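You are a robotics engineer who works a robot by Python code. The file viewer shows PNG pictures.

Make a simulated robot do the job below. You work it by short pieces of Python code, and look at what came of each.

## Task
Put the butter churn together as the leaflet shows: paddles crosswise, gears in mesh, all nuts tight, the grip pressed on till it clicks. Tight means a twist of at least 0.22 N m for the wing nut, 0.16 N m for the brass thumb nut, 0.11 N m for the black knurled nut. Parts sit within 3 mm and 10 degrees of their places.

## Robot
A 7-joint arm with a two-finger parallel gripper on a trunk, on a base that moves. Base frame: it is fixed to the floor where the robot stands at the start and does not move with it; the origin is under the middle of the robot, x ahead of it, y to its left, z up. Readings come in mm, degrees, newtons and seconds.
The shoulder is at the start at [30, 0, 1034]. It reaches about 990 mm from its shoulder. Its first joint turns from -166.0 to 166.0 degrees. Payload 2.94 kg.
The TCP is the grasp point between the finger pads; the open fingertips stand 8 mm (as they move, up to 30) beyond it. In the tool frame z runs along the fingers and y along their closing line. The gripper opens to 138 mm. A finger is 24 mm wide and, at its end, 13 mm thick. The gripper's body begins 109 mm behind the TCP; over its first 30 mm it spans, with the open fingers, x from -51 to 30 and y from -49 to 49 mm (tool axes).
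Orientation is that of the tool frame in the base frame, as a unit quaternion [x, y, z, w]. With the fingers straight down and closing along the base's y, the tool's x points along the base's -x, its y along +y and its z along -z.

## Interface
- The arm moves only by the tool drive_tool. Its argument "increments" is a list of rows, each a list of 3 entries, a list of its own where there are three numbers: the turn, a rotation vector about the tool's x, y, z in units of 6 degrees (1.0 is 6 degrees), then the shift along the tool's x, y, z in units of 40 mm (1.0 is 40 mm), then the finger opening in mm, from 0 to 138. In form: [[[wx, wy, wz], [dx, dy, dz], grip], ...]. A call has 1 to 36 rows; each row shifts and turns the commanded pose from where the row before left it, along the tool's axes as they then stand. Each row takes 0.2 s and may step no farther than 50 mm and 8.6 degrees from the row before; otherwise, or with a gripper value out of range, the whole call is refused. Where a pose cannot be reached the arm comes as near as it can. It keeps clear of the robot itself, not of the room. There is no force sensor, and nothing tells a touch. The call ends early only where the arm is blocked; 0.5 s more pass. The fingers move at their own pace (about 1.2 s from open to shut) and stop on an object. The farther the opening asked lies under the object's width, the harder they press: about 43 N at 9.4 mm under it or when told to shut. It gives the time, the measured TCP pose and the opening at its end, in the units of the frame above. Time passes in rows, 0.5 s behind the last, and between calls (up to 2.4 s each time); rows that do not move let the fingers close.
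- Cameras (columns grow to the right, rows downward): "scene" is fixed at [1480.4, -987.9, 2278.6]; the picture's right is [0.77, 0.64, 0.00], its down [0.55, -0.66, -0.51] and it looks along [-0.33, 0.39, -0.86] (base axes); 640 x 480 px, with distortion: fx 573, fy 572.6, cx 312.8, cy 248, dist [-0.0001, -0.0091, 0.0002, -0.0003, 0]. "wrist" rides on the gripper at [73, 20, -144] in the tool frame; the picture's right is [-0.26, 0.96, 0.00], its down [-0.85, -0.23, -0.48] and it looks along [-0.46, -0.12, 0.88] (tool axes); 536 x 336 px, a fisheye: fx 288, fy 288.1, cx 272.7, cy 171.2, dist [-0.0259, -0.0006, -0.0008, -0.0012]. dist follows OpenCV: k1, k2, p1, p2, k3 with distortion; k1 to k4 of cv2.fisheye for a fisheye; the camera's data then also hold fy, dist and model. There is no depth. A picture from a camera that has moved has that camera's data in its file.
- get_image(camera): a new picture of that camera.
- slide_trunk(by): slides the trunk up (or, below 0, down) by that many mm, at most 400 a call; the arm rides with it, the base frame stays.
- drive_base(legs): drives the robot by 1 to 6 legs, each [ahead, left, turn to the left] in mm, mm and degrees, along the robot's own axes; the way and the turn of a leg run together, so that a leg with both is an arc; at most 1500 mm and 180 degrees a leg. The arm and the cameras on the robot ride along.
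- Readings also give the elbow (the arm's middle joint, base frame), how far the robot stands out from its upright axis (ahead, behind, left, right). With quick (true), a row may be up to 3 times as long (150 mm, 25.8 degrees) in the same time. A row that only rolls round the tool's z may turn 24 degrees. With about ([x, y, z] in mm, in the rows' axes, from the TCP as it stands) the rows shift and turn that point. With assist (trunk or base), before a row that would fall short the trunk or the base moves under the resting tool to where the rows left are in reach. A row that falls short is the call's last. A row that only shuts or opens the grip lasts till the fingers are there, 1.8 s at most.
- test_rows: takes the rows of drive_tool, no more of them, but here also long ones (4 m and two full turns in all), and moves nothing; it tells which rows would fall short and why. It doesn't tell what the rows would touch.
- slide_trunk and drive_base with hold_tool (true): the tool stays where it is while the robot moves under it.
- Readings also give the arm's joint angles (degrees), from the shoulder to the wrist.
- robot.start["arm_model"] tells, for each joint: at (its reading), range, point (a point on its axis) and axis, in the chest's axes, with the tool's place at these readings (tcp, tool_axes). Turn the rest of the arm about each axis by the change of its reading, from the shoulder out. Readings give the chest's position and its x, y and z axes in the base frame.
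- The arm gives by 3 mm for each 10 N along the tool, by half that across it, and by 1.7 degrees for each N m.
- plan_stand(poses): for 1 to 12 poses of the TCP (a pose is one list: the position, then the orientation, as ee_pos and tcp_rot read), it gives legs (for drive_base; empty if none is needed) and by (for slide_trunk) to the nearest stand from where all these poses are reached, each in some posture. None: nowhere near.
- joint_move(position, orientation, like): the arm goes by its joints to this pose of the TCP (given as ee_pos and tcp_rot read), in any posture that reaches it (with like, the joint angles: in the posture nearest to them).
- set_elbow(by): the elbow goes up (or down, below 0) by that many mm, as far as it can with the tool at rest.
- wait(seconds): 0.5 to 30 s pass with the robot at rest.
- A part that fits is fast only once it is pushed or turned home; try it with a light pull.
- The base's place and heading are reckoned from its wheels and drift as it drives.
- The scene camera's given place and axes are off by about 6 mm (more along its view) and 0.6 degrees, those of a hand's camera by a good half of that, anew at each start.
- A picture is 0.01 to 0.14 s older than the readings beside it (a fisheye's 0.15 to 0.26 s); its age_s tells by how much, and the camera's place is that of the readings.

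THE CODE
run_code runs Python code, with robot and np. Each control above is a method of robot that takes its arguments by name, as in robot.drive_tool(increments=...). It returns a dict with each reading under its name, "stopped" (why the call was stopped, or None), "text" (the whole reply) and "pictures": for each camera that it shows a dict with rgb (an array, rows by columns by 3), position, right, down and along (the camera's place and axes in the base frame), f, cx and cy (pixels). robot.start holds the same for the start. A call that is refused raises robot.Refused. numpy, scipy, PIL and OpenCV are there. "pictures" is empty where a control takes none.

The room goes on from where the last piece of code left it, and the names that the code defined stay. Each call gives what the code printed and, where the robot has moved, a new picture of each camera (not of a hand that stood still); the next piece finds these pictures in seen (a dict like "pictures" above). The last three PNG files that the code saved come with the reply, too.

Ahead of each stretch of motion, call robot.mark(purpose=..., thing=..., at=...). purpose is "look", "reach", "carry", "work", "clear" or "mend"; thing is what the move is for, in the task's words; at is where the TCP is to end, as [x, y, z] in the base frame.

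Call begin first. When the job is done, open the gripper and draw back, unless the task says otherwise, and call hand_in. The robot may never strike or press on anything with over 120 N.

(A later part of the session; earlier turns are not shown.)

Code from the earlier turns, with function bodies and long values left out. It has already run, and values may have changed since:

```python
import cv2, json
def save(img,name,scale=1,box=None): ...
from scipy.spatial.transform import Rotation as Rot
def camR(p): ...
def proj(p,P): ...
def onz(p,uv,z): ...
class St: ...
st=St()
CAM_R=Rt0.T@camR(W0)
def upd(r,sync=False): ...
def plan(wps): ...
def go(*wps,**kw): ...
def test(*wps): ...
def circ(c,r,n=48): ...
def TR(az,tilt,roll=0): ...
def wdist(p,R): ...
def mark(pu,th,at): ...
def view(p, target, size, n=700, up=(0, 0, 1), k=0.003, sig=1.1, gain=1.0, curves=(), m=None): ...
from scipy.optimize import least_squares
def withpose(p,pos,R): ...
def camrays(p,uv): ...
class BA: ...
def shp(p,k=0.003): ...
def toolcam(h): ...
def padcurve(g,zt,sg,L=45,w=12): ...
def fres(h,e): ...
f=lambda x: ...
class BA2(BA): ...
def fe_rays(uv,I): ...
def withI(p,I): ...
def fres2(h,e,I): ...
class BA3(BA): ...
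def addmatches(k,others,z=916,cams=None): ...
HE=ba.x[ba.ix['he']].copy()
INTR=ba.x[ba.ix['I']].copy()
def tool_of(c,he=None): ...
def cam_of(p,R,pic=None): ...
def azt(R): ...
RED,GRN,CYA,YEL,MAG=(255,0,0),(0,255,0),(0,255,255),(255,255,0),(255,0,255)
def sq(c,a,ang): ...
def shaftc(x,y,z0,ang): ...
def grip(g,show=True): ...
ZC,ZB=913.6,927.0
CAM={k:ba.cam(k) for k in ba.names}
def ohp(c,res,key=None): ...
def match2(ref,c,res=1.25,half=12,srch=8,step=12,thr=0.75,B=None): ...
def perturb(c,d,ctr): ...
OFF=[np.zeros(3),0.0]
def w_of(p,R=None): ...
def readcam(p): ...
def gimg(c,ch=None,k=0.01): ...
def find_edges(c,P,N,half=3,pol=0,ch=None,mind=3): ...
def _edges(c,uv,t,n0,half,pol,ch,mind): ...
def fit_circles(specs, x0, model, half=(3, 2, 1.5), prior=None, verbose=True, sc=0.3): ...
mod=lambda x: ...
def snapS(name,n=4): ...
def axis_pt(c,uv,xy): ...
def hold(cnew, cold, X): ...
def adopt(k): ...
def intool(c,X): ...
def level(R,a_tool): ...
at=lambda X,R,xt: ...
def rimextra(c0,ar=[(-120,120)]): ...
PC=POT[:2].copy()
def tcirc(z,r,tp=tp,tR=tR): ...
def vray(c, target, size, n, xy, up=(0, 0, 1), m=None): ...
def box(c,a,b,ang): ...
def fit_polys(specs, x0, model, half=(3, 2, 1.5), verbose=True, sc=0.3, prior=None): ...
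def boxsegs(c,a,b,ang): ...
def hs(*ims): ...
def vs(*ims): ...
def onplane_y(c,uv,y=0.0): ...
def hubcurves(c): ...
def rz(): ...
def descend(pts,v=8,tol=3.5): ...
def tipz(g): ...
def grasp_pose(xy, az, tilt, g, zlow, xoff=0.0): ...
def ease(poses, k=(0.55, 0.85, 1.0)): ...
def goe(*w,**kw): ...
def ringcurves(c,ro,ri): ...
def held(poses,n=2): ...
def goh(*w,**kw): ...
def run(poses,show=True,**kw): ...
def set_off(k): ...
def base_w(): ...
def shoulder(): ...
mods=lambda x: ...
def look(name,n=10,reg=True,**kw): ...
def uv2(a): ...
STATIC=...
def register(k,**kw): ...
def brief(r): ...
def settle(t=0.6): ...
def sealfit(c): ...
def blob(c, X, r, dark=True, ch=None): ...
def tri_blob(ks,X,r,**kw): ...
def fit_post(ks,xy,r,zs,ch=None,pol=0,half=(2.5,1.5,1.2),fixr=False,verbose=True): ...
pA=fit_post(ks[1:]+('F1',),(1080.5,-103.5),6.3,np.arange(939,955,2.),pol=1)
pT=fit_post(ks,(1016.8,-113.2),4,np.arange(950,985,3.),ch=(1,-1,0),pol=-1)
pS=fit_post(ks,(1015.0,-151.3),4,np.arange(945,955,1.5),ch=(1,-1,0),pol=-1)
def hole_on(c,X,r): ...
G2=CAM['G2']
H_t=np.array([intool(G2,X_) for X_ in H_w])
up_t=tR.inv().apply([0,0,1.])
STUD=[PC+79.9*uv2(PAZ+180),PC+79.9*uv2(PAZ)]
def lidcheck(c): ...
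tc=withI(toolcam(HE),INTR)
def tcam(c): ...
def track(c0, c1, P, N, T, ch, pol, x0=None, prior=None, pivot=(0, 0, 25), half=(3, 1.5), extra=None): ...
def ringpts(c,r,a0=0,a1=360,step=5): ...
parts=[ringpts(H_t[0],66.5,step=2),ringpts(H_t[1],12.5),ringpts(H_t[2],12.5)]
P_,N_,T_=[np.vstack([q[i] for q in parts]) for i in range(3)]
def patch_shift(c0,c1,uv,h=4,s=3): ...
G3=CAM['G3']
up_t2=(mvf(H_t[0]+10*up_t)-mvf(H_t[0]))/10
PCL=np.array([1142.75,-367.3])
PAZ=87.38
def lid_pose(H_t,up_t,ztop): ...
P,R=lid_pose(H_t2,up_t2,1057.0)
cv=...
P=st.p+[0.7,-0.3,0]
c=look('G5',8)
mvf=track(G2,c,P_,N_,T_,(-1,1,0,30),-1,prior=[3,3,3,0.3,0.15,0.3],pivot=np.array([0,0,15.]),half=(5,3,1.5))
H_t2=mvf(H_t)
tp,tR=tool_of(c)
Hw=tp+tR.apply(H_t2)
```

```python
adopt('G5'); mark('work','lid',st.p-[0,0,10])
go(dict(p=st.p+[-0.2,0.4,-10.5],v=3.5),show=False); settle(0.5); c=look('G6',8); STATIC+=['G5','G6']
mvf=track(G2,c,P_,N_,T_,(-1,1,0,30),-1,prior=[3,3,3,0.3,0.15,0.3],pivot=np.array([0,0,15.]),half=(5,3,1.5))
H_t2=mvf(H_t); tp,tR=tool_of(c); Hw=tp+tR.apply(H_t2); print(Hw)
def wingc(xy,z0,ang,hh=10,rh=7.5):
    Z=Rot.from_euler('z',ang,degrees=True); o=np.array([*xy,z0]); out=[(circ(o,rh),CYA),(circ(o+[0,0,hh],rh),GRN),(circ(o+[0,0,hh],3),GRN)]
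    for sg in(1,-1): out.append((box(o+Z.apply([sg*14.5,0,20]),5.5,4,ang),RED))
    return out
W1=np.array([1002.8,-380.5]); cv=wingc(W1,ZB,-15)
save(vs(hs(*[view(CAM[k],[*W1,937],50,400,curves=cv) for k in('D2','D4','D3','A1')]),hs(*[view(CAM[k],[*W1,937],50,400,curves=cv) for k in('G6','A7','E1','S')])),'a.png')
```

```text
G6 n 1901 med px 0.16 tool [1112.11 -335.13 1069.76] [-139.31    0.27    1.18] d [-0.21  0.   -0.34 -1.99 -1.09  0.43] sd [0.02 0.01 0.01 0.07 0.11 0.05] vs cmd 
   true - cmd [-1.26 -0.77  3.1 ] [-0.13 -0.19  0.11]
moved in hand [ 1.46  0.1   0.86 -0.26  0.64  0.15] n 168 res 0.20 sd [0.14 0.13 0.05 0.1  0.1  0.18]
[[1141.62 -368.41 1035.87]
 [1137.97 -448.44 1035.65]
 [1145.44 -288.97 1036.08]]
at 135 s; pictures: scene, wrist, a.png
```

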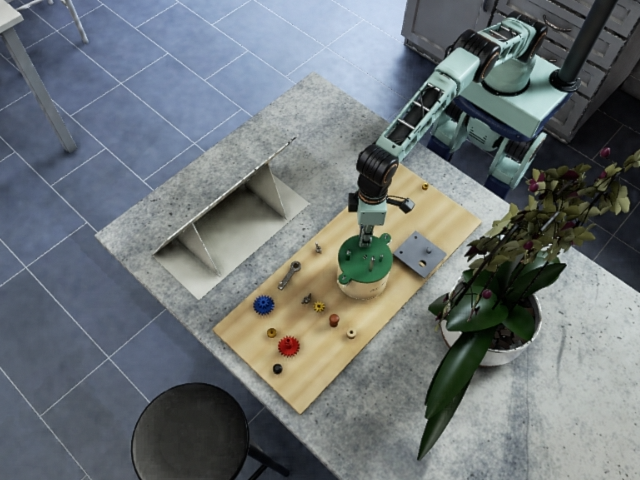

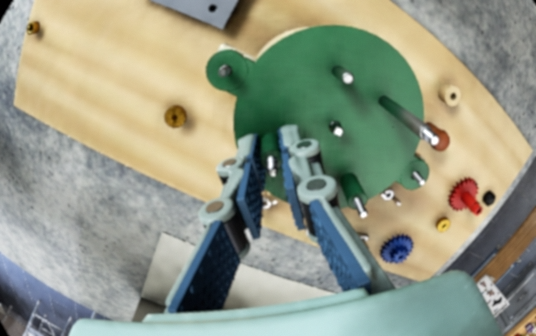

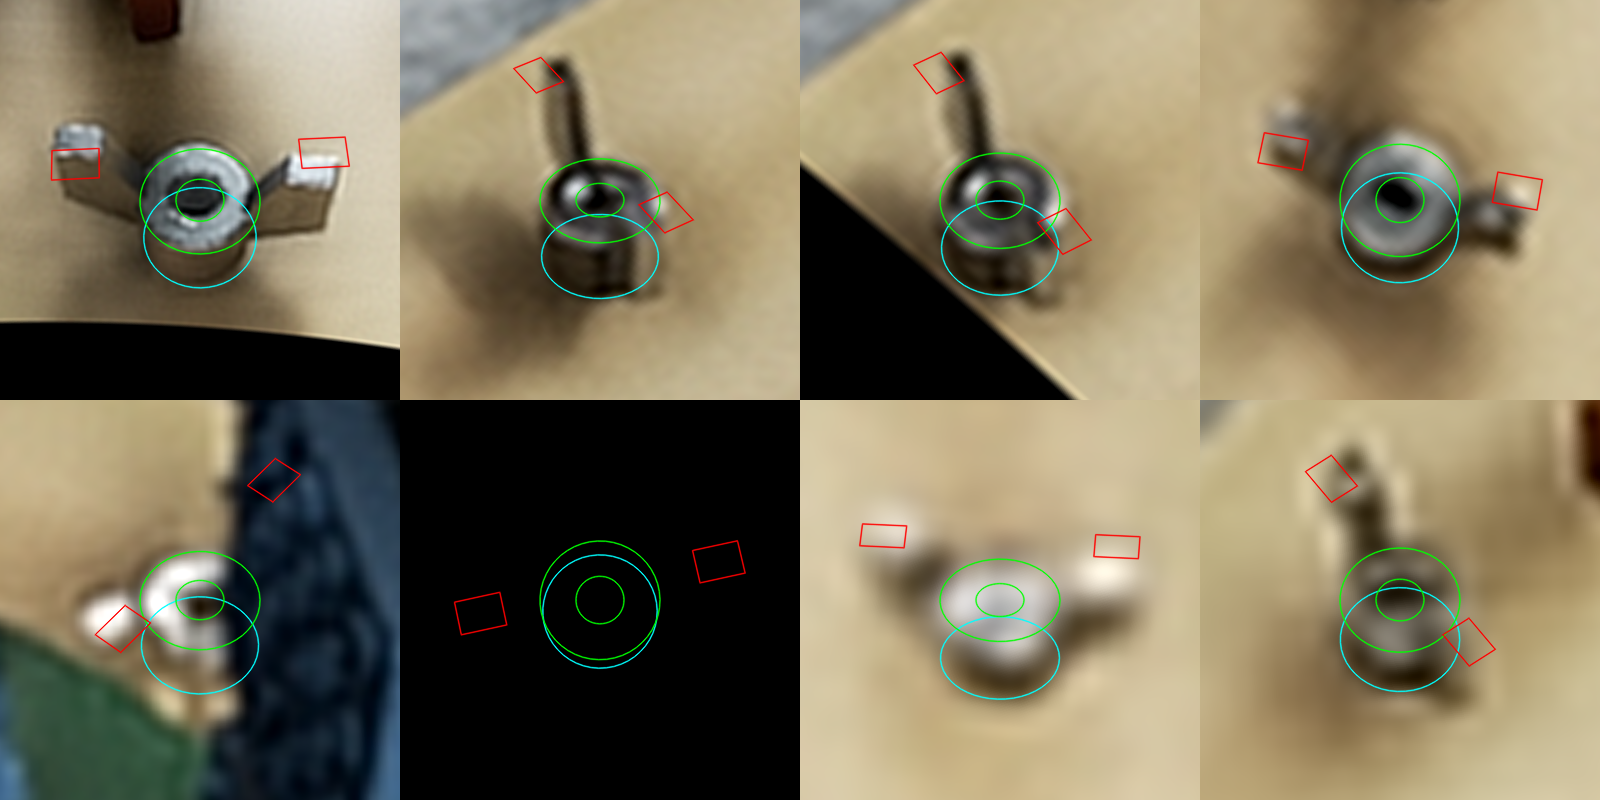

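```python
adopt('G6'); st.p=st.p-[0,0,3.0]
def leanR(az,lean,toward):
    return Rot.from_rotvec(np.radians(lean)*np.array([np.sin(np.radians(toward)),-np.cos(np.radians(toward)),0]))*TR(az,0)
W1=np.array([1002.5,-380.2]); R=leanR(-26,6,-116); print(R.as_matrix()[:,2])
P=np.array([*W1,929.5])-30*R.as_matrix()[:,2]; print(P,wdist(P,R),wdist(P+[0,0,35],R))
mark('clear','lid',st.p+[0,0,55])
P0=st.p.copy()
run([(P0+[0,0,2.5],st.R,0),(P0+[0,0,2.5],st.R,30)],False)
go(dict(p=P0+[0,3,58],R=TR(-139,0),v=22),show=False); settle(0.5); c=look('G7',6); STATIC.append('G7'); adopt('G7')
mark('reach','wing nut',P)
w=[dict(p=[1040,-335,1120],R=leanR(-85,3,-110),w=8.5),dict(p=[1004,-365,1050],R=leanR(-40,6,-116),w=8.5),dict(p=P+[0,0,30],R=R,v=25)]
if test(*w):
    go(*w); settle(); c=look('H1',8); STATIC.append('H1')
    save(hs(view(c,[*W1,937],60,700,curves=wingc(W1,ZB,-26,10,7)),view(CAM['G7'],[*PC,1040],220,700)),'a.png')
```

```text
[-0.05 -0.09 -0.99]
[1003.87 -377.38  959.34] 700.1601393797467 700.9421043455384
G7 n 2545 med px 0.15 tool [1112.75 -329.65 1125.35] [-139.35    0.35    0.1 ] d [-0.19  0.04 -0.37 -3.4  -1.52  1.19] sd [0.01 0.01 0.   0.07 0.1  0.04] vs cmd 
   true - cmd [0.64 2.48 0.59] [-0.3   0.2  -0.35]
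every row is in reach
t 141.3 pos [1008.3 -375.4  988.5] err [ 4.4  2.  -0.8] rot err [ 0.5  -0.35  0.73] gap 30.0 J [7.2, 71.9, 12.2, 32.9, -14.1, 70.8, -66.5] stop None
H1 n 101 med px 0.23 tool [1004.78 -375.61  989.6 ] [-25.72  -0.05  -5.44] d [ 0.1   0.01 -0.31 -3.44  0.65  0.51] sd [0.16 0.38 0.07 0.6  0.43 1.27] vs cmd 
   true - cmd [0.91 1.77 0.26] [ 0.52 -0.2   0.27]
at 142 s; pictures: scene, wrist, a.png
```

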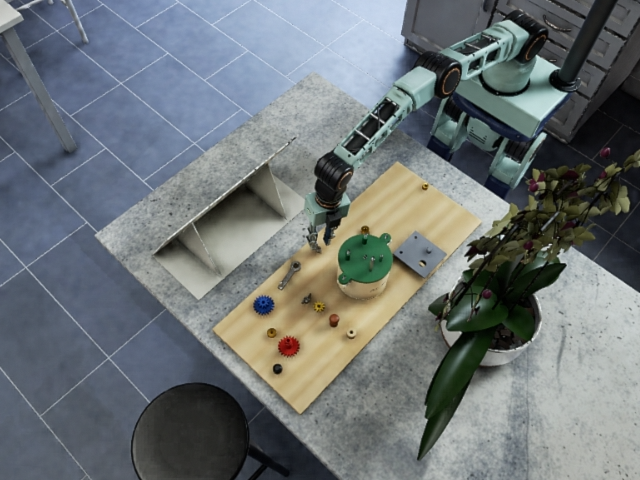

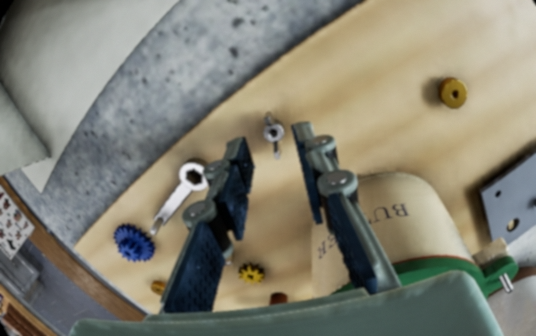

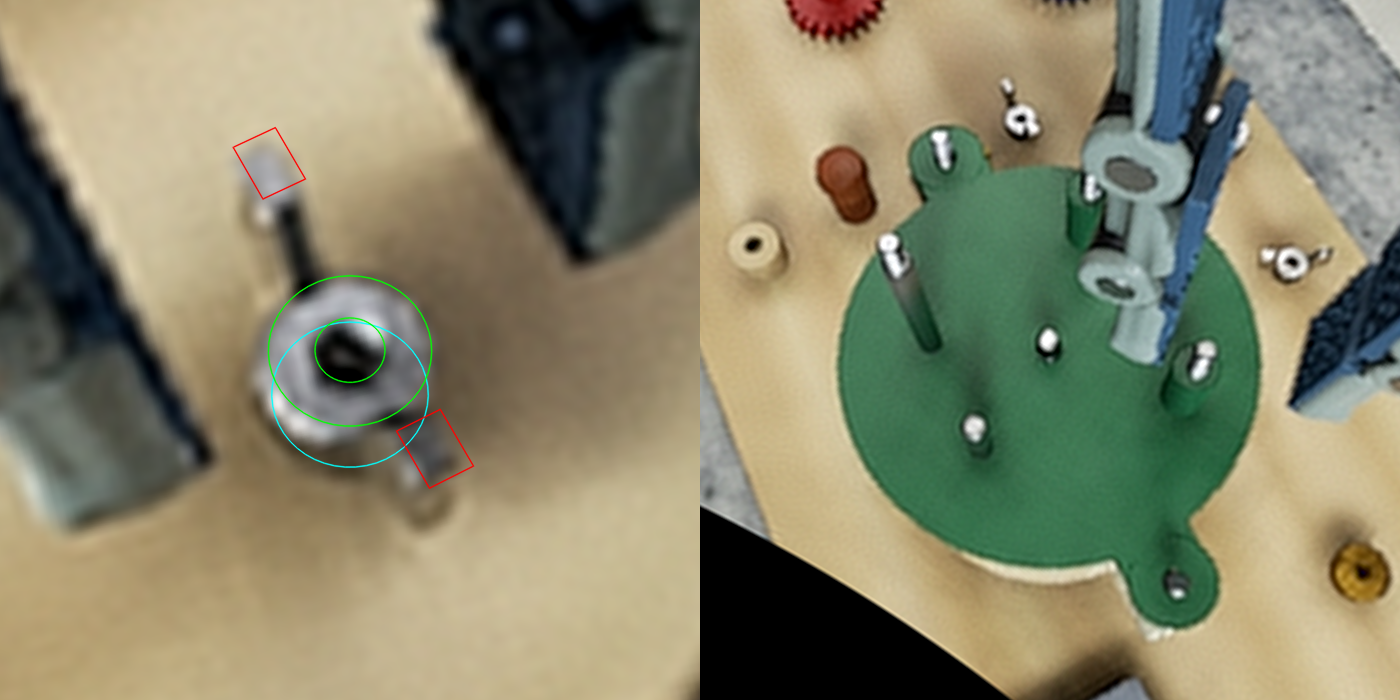

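```python
adopt('H1'); c=CAM['H1']
Xn=onz(c,vray(c,[*W1,937],60,700,(347,356)),937); print(Xn)
R=leanR(-26,6,-116); P=np.array([*Xn[:2],930.0])-30*R.as_matrix()[:,2]
run(plan([dict(p=P+[0,0,8],R=R,g=25,v=14),dict(p=P,v=8)]),False); run([(st.p,st.R,0)]); settle(0.5)
c=look('H2',8)
mark('carry','wing nut',[1146,-287,1075])
go(dict(p=st.p+[0,6,30],v=15),show=False); settle(0.5); c=look('H3',12)
def tview(c,X_t,size,n,curves=(),**kw):
    return view(tcam(c),X_t,size,n,up=(0,0,-1),curves=curves,**kw)
def wingt(x,y,zb,hh=10,rh=7):
    o=np.array([x,y,zb]); out=[(circ(o,rh),CYA),(circ(o-[0,0,hh],rh),GRN),(circ(o-[0,0,hh],3),GRN)]
    for sg in(1,-1): out.append((box(o+[sg*14,0,-19],5.5,4,0),RED))
    return out
save(hs(tview(CAM['H2'],[0,0,23],50,750,wingt(0,0,33),gain=1.6),tview(c,[0,0,23],50,750,wingt(0,0,33),gain=1.6)),'a.png')
```

```text
[1002.32 -379.59  937.  ]
t 143.6 pos [1008.6 -378.6  958.3] err [ 4.9 -1.8 -1.5] rot err [-0.02 -0.03  0.14] gap 15.3 J [6.9, 74.5, 11.6, 32.8, -14.4, 67.9, -65.5] stop None
H2 n 94 med px 0.19 tool [1004.86 -378.36  958.85] [-26.23  -0.16  -5.87] d [ 0.1   0.01 -0.32 -4.84  0.13  0.45] sd [0.15 0.36 0.08 0.46 0.54 1.2 ] vs cmd 
   true - cmd [ 1.17 -1.59 -0.98] [ 0.18  0.09 -0.25]
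H3 n 102 med px 0.20 tool [1004.69 -371.2   986.58] [-26.21  -0.25  -5.96] d [ 0.03 -0.03 -0.34 -3.77  0.    0.04] sd [0.16 0.37 0.07 0.57 0.42 1.22] vs cmd 
   true - cmd [ 1.   -0.43 -3.26] [ 0.15  0.2  -0.24]
at 146 s; pictures: scene, wrist, a.png
```

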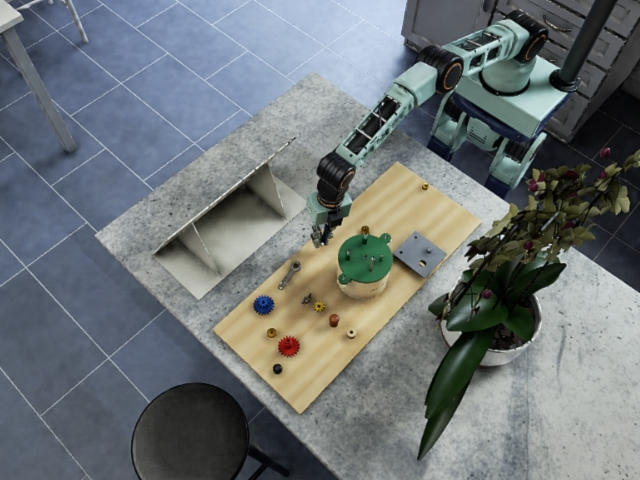

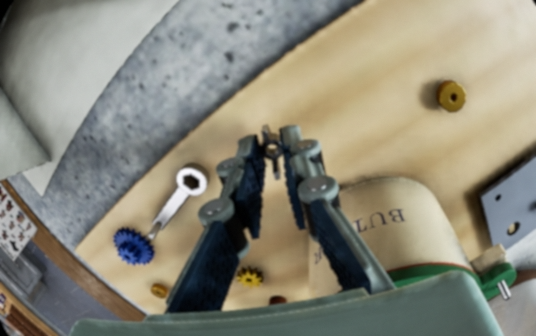

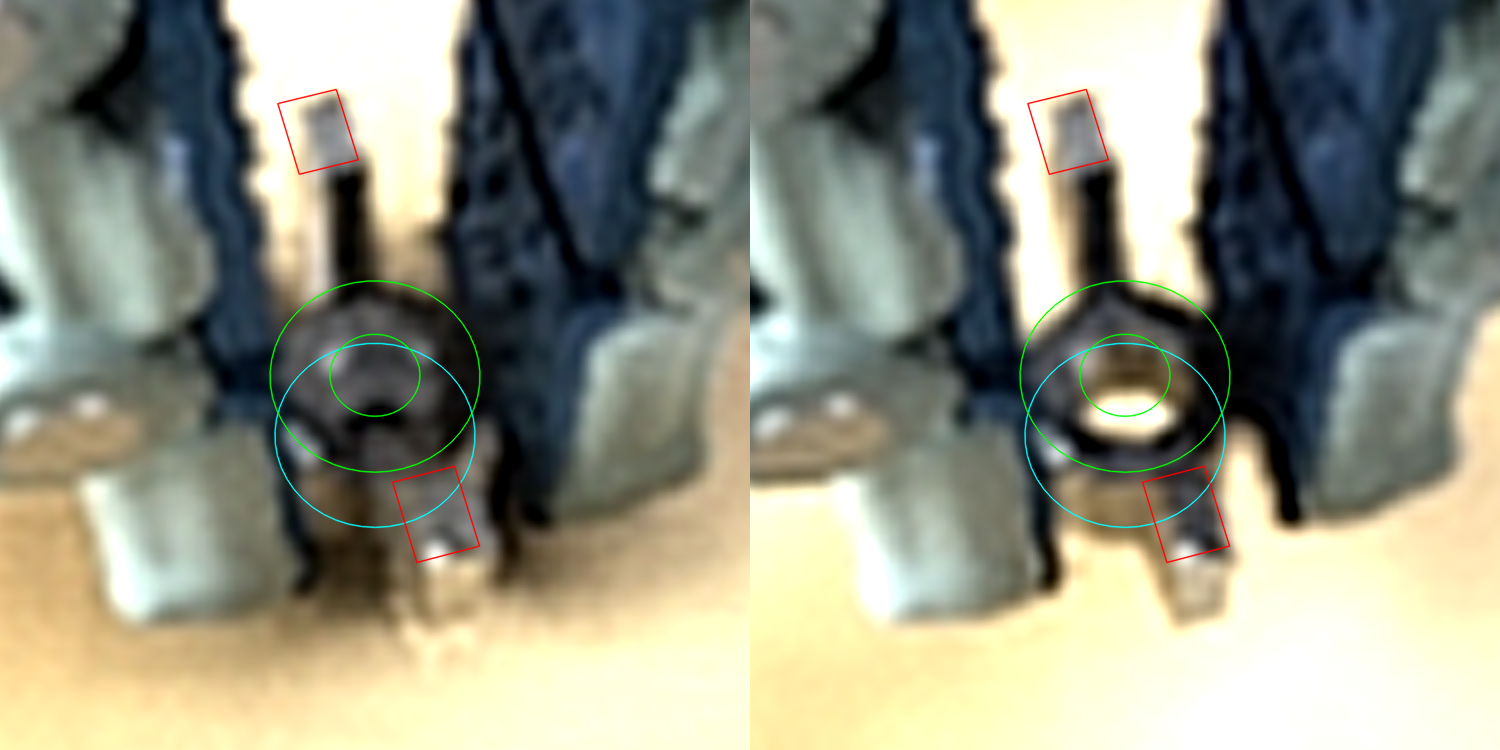

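```python
nut_t=np.array([1.3,-0.2,32.2])
adopt('H3'); S1xy=np.array([1146.3,-287.3]); R=TR(76,0)
w=[dict(p=[1012,-340,1075],R=leanR(0,3,-110),v=40,w=8.5),dict(p=[1050,-275,1118],R=TR(30,0),v=40,w=8.5),dict(p=at([*S1xy,1085],R,nut_t),R=R,w=8.5),dict(p=at([*S1xy,1070],R,nut_t),v=8)]
if test(*w):
    go(*w); settle(); c=look('H4',12); STATIC.append('H4')
    tp,tR=tool_of(c); N=tp+tR.apply(nut_t); print('nut',N)
    cv=[(circ([*S1xy,1049],2.2),CYA),(circ([*S1xy,1035.8],3),CYA),(circ([*S1xy,1035.8],12),CYA),(circ(N,7),RED)]
    save(hs(view(c,[*S1xy,1055],50,750,curves=cv,gain=1.4),view(CAM['G7'],[*S1xy,1042],40,750,curves=cv,gain=1.4)),'a.png')
```

```text
every row is in reach
t 149.3 pos [1146.8 -285.  1105.9] err [0.4 1.  3.7] rot err [-0.38 -0.45  0.4 ] gap 15.3 J [10.1, 51.0, 34.8, 61.0, -27.2, 74.7, -147.5] stop None
H4 n 2051 med px 0.16 tool [1143.65 -287.19 1105.48] [76.18 -0.42 -0.4 ] d [ 0.04 -0.12 -0.34 -3.03 -2.38 -0.  ] sd [0.01 0.01 0.01 0.09 0.08 0.04] vs cmd 
   true - cmd [-2.77 -1.2   3.28] [-0.51 -0.29  0.18]
nut [1143.7  -288.79 1073.29]
at 150 s; pictures: scene, wrist, a.png
```

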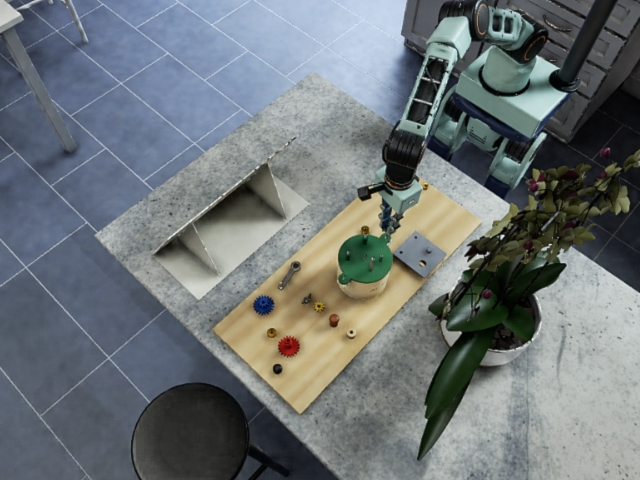

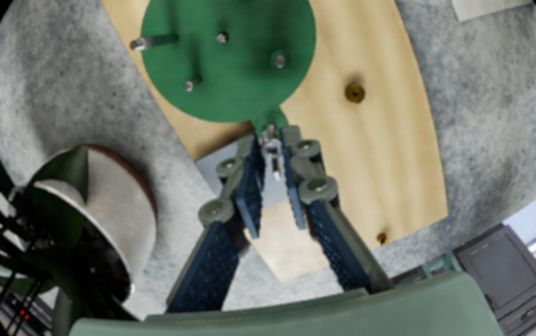

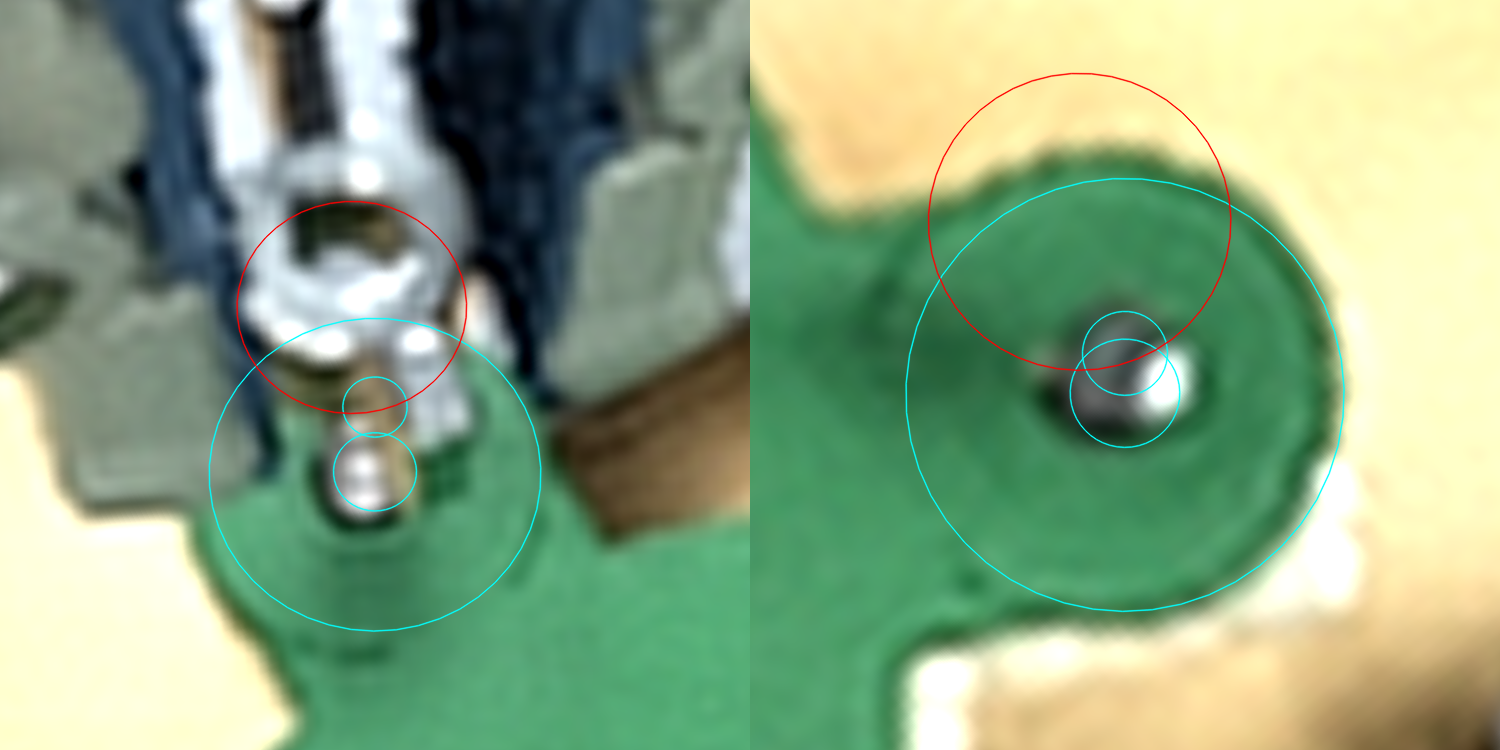

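```python
S1xy=np.array([1145.7,-287.8]); adopt('H4'); R=TR(80,0)
go(dict(p=at([*S1xy,1058],R,nut_t),R=R,v=8),dict(p=at([*S1xy,1052],R,nut_t),v=4),show=False); settle(); c=look('H5',12); STATIC.append('H5')
def nutshow(c,xy,rh=7,zs=1035.8,size=40):
    tp,tR=tool_of(c); N=tp+tR.apply(nut_t); print('nut bottom',N,'off',N[:2]-xy,'az',azt(tR))
    cv=[(circ([*xy,zs],3),CYA),(circ([*xy,zs],12.7),CYA),(circ(N,rh),RED)]
    return view(c,[*xy,N[2]],size,750,curves=cv,gain=1.4)
save(hs(nutshow(c,S1xy),tview(c,[0,0,23],50,750,wingt(1.3,-0.2,32.2),gain=1.4)),'a.png')
```

```text
H5 n 1863 med px 0.17 tool [1146.17 -285.65 1084.14] [80.11  0.15  0.25] d [-0.03 -0.09 -0.39 -2.71 -2.55  0.14] sd [0.01 0.01 0.01 0.09 0.07 0.04] vs cmd 
   true - cmd [ 0.44  0.83 -0.06] [0.19 0.22 0.11]
nut bottom [1146.02 -286.86 1051.94] off [0.32 0.94] az [80.11  0.15  0.25]
at 152 s; pictures: scene, wrist, a.png
```

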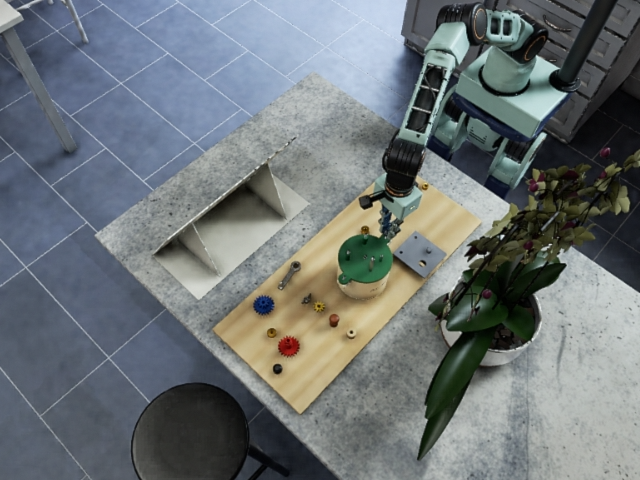

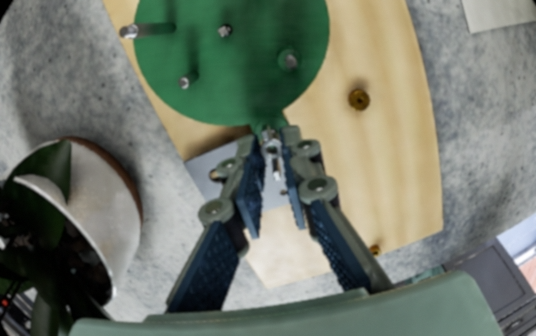

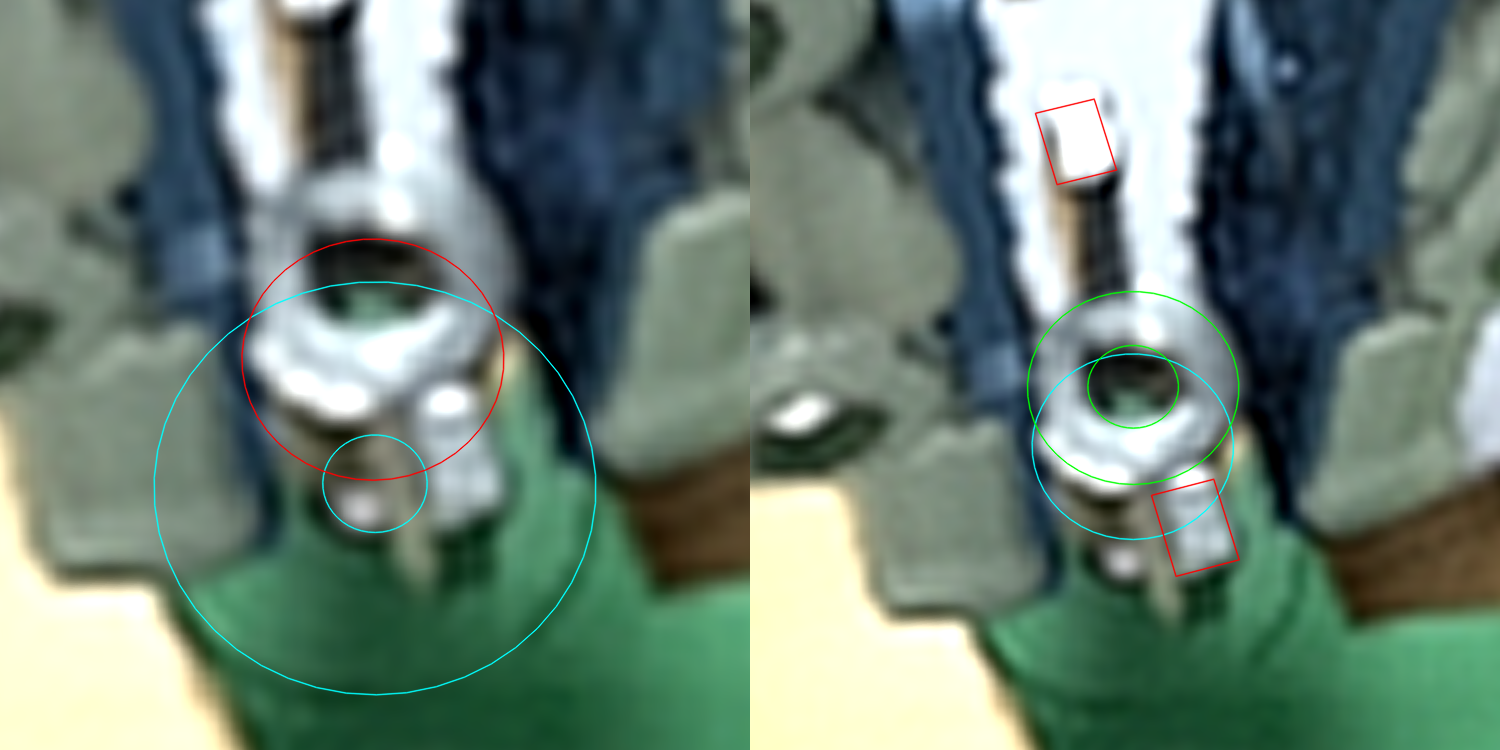

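```python
adopt('H5'); R=TR(80,0); S1xy=np.array([1145.6,-287.8])
mark('work','wing nut',at([*S1xy,1036],R,nut_t))
go(dict(p=at([*S1xy,1050.5],R,nut_t),R=R,n=1),dict(p=at([*S1xy,1044],R,nut_t),v=2.5),show=False); settle(0.5); brief(st.last); c=look('H6',8)
save(hs(nutshow(c,S1xy),tview(c,[0,0,23],50,750,wingt(1.3,-0.2,32.2),gain=1.4)),'a.png')
```

```text
t 153.3 pos [1149.4 -285.3 1075.4] err [ 3.8  1.2 -0.8] rot err [0.26 0.22 0.31] gap 15.3 J [9.8, 53.2, 34.6, 62.3, -28.6, 72.4, -150.2] stop None
H6 n 1738 med px 0.17 tool [1145.59 -286.16 1074.98] [80.11  0.18  0.23] d [ 0.14  0.05 -0.32 -4.94 -1.47  0.36] sd [0.02 0.01 0.01 0.09 0.07 0.04] vs cmd 
   true - cmd [-0.04  0.32 -1.22] [0.22 0.19 0.11]
nut bottom [1145.46 -287.35 1042.77] off [-0.14  0.45] az [80.11  0.18  0.23]
at 153 s; pictures: scene, wrist, a.png
```

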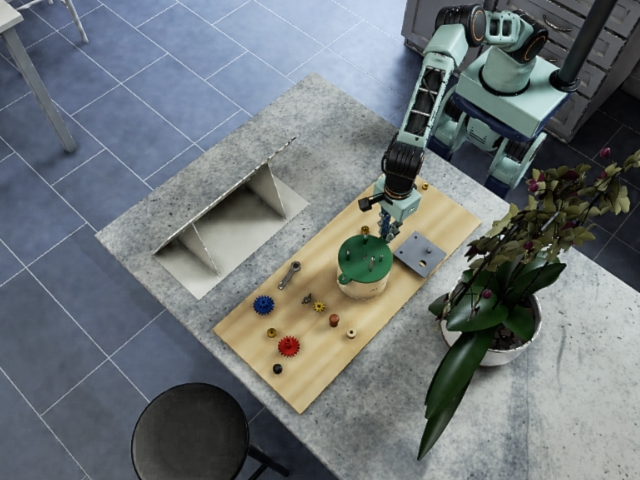

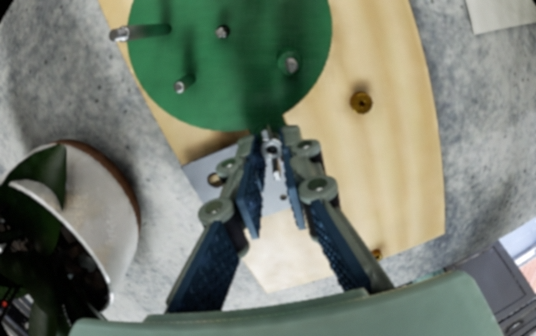

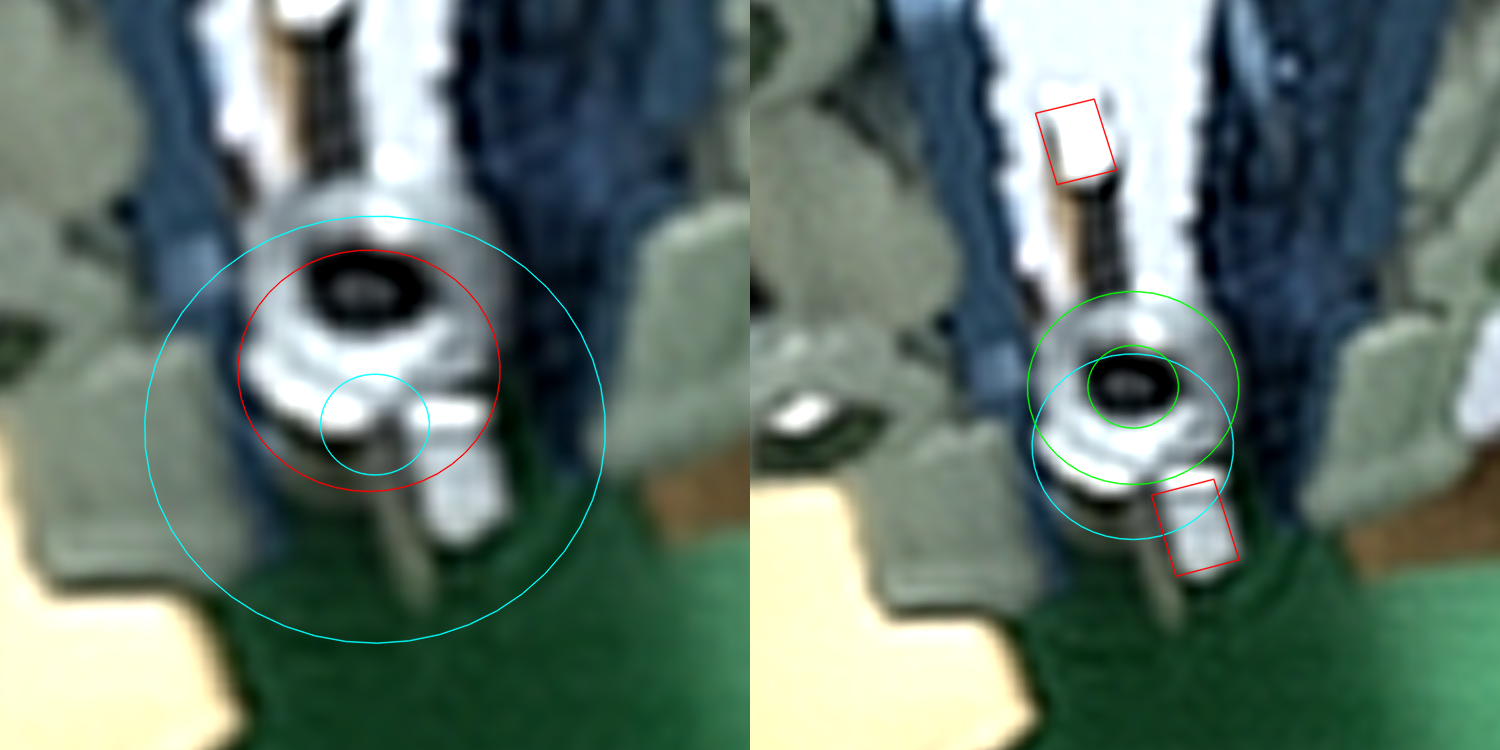

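```python
adopt('H6'); R=st.R
go(dict(p=at([*S1xy,1036.5],R,nut_t),v=2.5),show=False); settle(0.5); brief(st.last); c=look('H7',8)
save(hs(nutshow(c,S1xy),tview(c,[0,0,23],50,750,wingt(1.3,-0.2,32.2),gain=1.4)),'a.png')
```

```text
t 154.6 pos [1149.3 -284.8 1072.9] err [3.6 1.8 4.2] rot err [-0.05 -0.04  0.21] gap 14.9 J [9.7, 53.5, 34.6, 62.2, -28.7, 72.4, -150.3] stop None
H7 n 1736 med px 0.16 tool [1145.74 -285.89 1073.33] [80.11  0.2   0.19] d [ 0.04  0.05 -0.38 -2.99 -2.47  0.36] sd [0.01 0.01 0.01 0.09 0.07 0.04] vs cmd 
   true - cmd [0.   0.71 4.62] [ 0.01 -0.04  0.01]
nut bottom [1145.62 -287.08 1041.12] off [0.02 0.72] az [80.11  0.2   0.19]
at 155 s; pictures: scene, wrist, a.png
```

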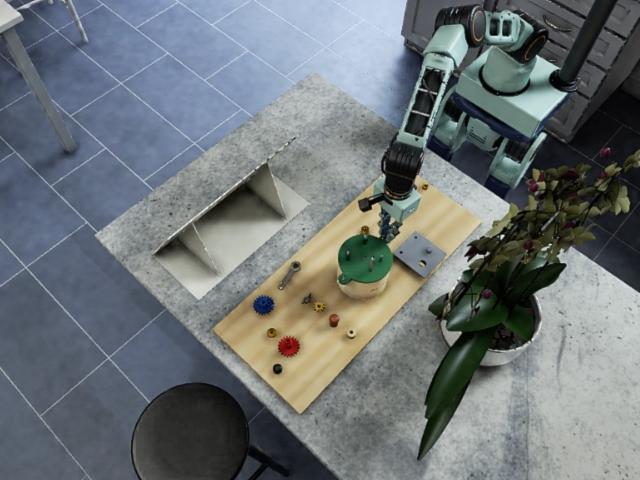

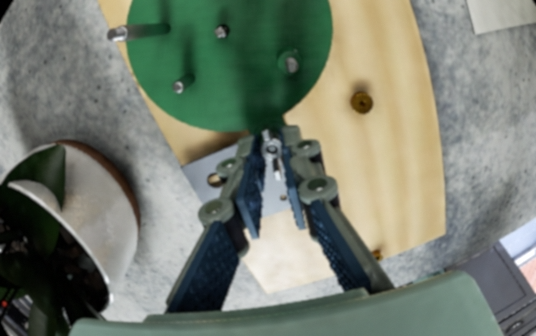

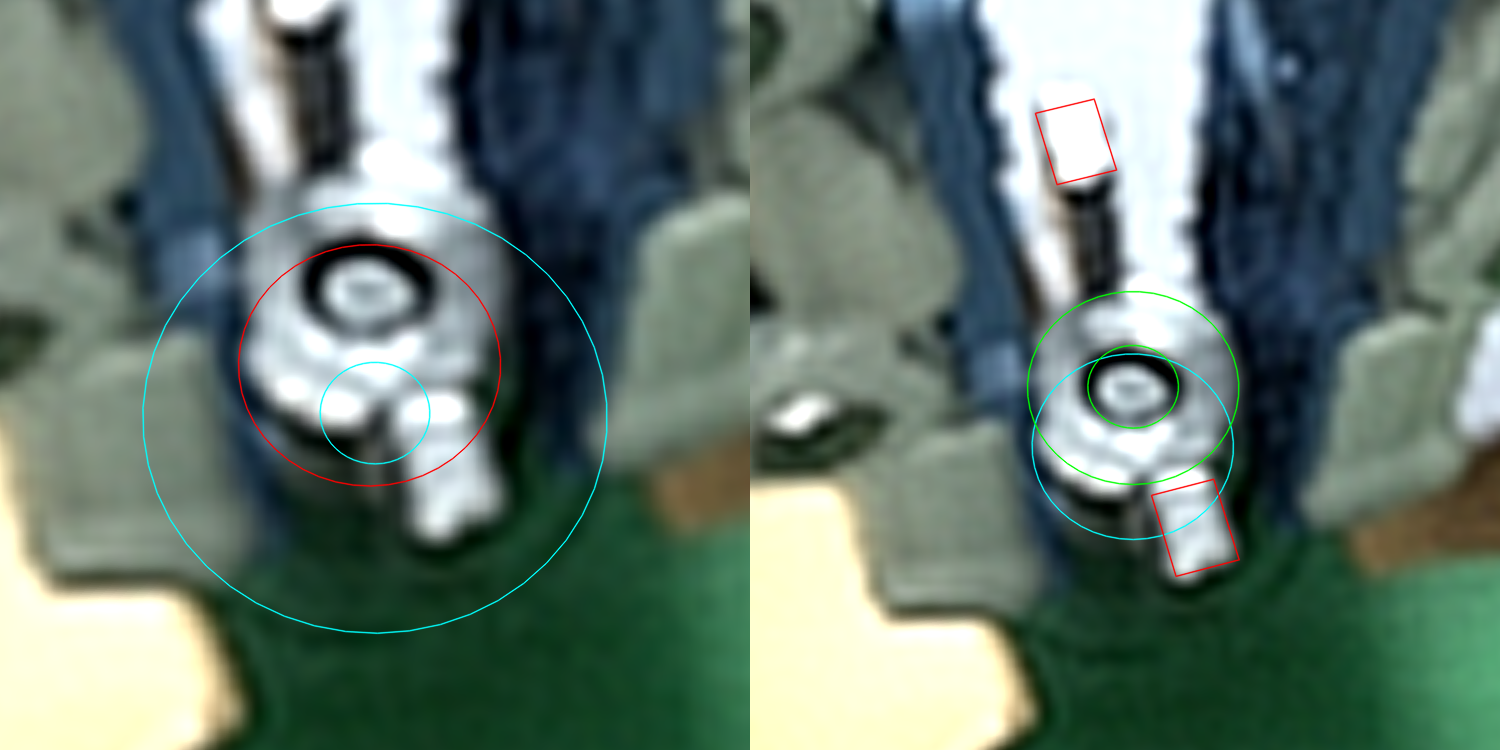

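```python
def roll(deg,step=20,about=None,g=None,hold=0):
    # roll about the tool's z (positive = clockwise seen from above)
    g=st.g if g is None else g; n=int(np.ceil(abs(deg)/step-1e-9)); rows=[[[0,0,deg/n/6],[0,0,0],float(g)]]*n+[[[0,0,0],[0,0,0],float(g)]]*hold
    kw={} if about is None else dict(about=[float(a) for a in about])
    r=robot.drive_tool(increments=rows,**kw); a=np.zeros(3) if about is None else np.array(about,float)
    c_=st.p+st.R.apply(a); st.R=st.R*Rot.from_euler('z',deg,degrees=True); st.p=c_-st.R.apply(a); st.g=g; upd(r)
    if r['stopped']: print('STOPPED',r['text'])
    return r
def yaw_lag():
    # reading minus command about the tool's z, degrees (positive: the hand is behind a clockwise turn)
    p=robot.get_image(camera='wrist')['pictures']['wrist']; Rr=Rot.from_euler('z',OFF[1],degrees=True)*Rot.from_matrix(camR(p)@CAM_R.T)
    return -(st.R.inv()*Rr).as_rotvec(degrees=True)[2], -(st.R.inv()*w_of(st.mp,st.mR)[1]).as_rotvec(degrees=True)[2]
print(yaw_lag())
roll(120,15,about=nut_t); settle(0.5); brief(st.last); print(yaw_lag()); c=look('H8',8)
save(hs(nutshow(c,S1xy),tview(c,[0,0,23],50,750,wingt(1.3,-0.2,32.2),gain=1.4)),'a.png')
```

```text
(np.float64(0.38256787514863055), np.float64(0.2073976547906429))
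t 157.2 pos [1149.5 -287.3 1072.8] err [2.6 1.3 4.1] rot err [-0.22 -0.19  0.02] gap 14.9 J [-2.0, 49.8, 10.6, 62.0, -8.7, 68.9, -40.2] stop None
(np.float64(0.08011792499041051), np.float64(0.0222778010720741))
H8 n 700 med px 0.27 tool [1147.59 -287.93 1072.83] [-40.2    0.06  -0.  ] d [-0.02  0.02 -0.39 -2.65 -1.24  0.15] sd [0.02 0.02 0.01 0.13 0.14 0.09] vs cmd 
   true - cmd [0.75 0.67 4.14] [-0.26 -0.24 -0.31]
nut bottom [1146.49 -287.27 1040.63] off [0.89 0.53] az [-40.2    0.06  -0.  ]
at 157 s; pictures: scene, wrist, a.png
```

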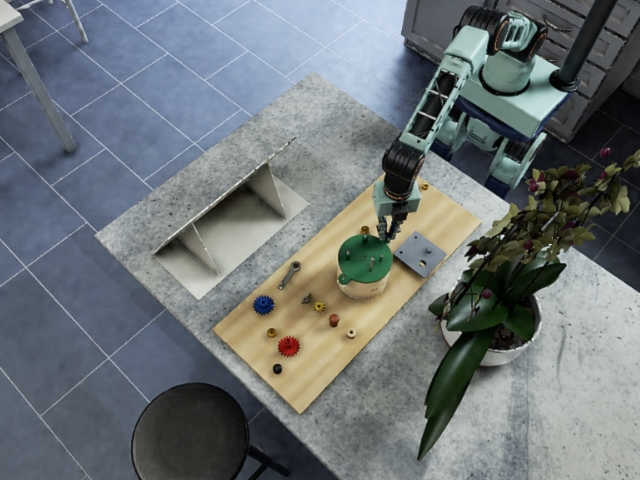

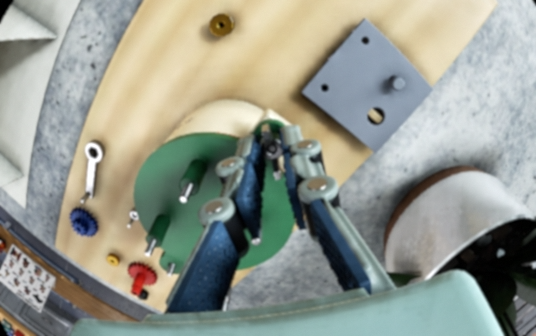

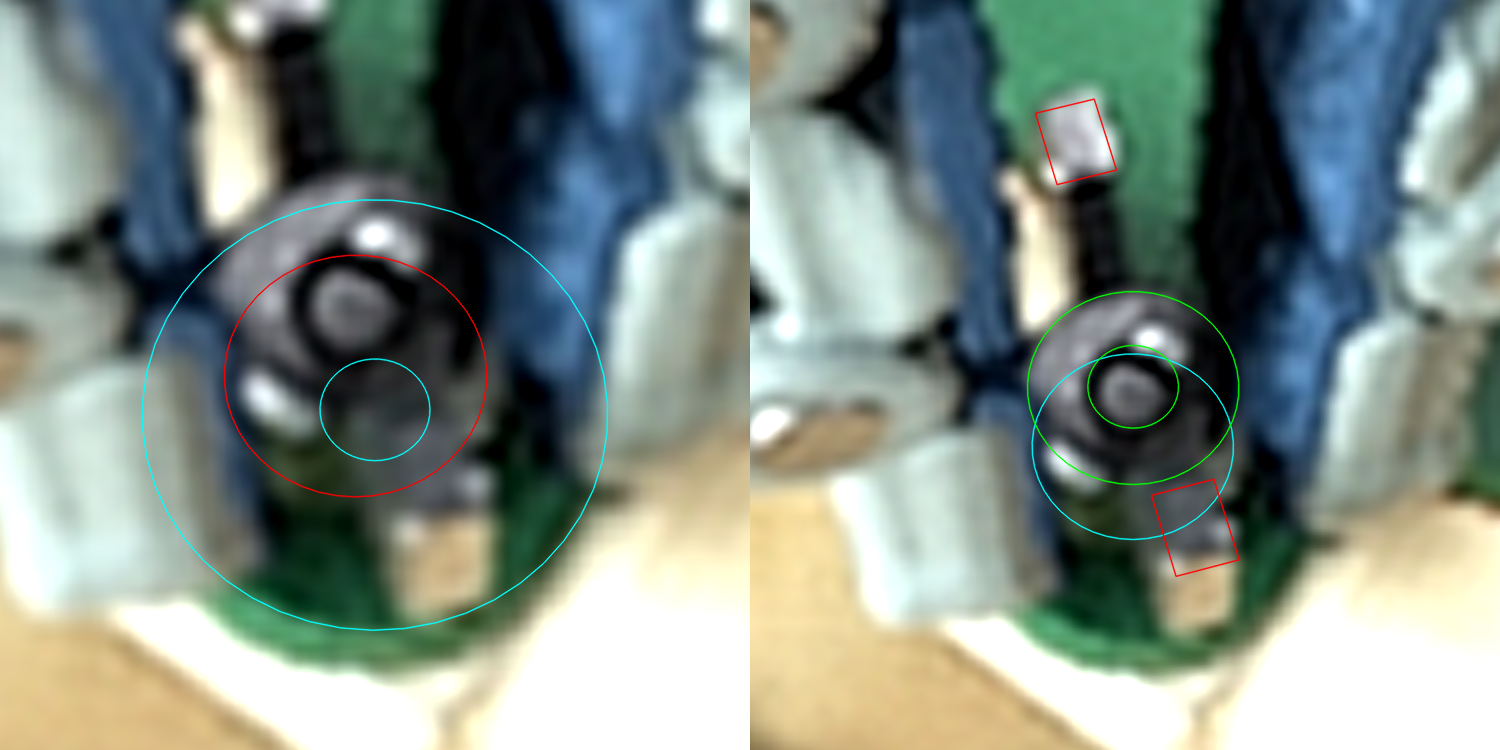

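```python
print(robot.test_rows(increments=[[[0,0,20/6],[0,0,0],0]]*11)['text'])
roll(210,21,about=nut_t); settle(0.5); brief(st.last); print(yaw_lag()); c=look('H9',8)
save(hs(nutshow(c,S1xy),tview(c,[0,0,23],50,750,wingt(1.3,-0.2,32.2),gain=1.4)),'a.png')
```

```text
every row is in reach
t 160.0 pos [1148.5 -284.9 1072.6] err [3.4 1.8 3.9] rot err [-0.44 -0.32  0.37] gap 14.9 J [-23.1, 52.3, -31.4, 63.2, 26.1, 70.7, 151.1] stop None
(np.float64(0.26778617541677235), np.float64(0.3659211550654551))
H9 n 1856 med px 0.20 tool [1144.98 -286.03 1072.44] [110.12  -0.3   -0.03] d [ 0.04  0.13 -0.25 -3.78 -2.16  0.68] sd [0.02 0.01 0.01 0.09 0.08 0.08] vs cmd 
   true - cmd [-0.1   0.75  3.73] [-0.49 -0.33  0.02]
nut bottom [1145.69 -287.33 1040.25] off [0.09 0.47] az [110.12  -0.3   -0.03]
at 160 s; pictures: scene, wrist, a.png
```

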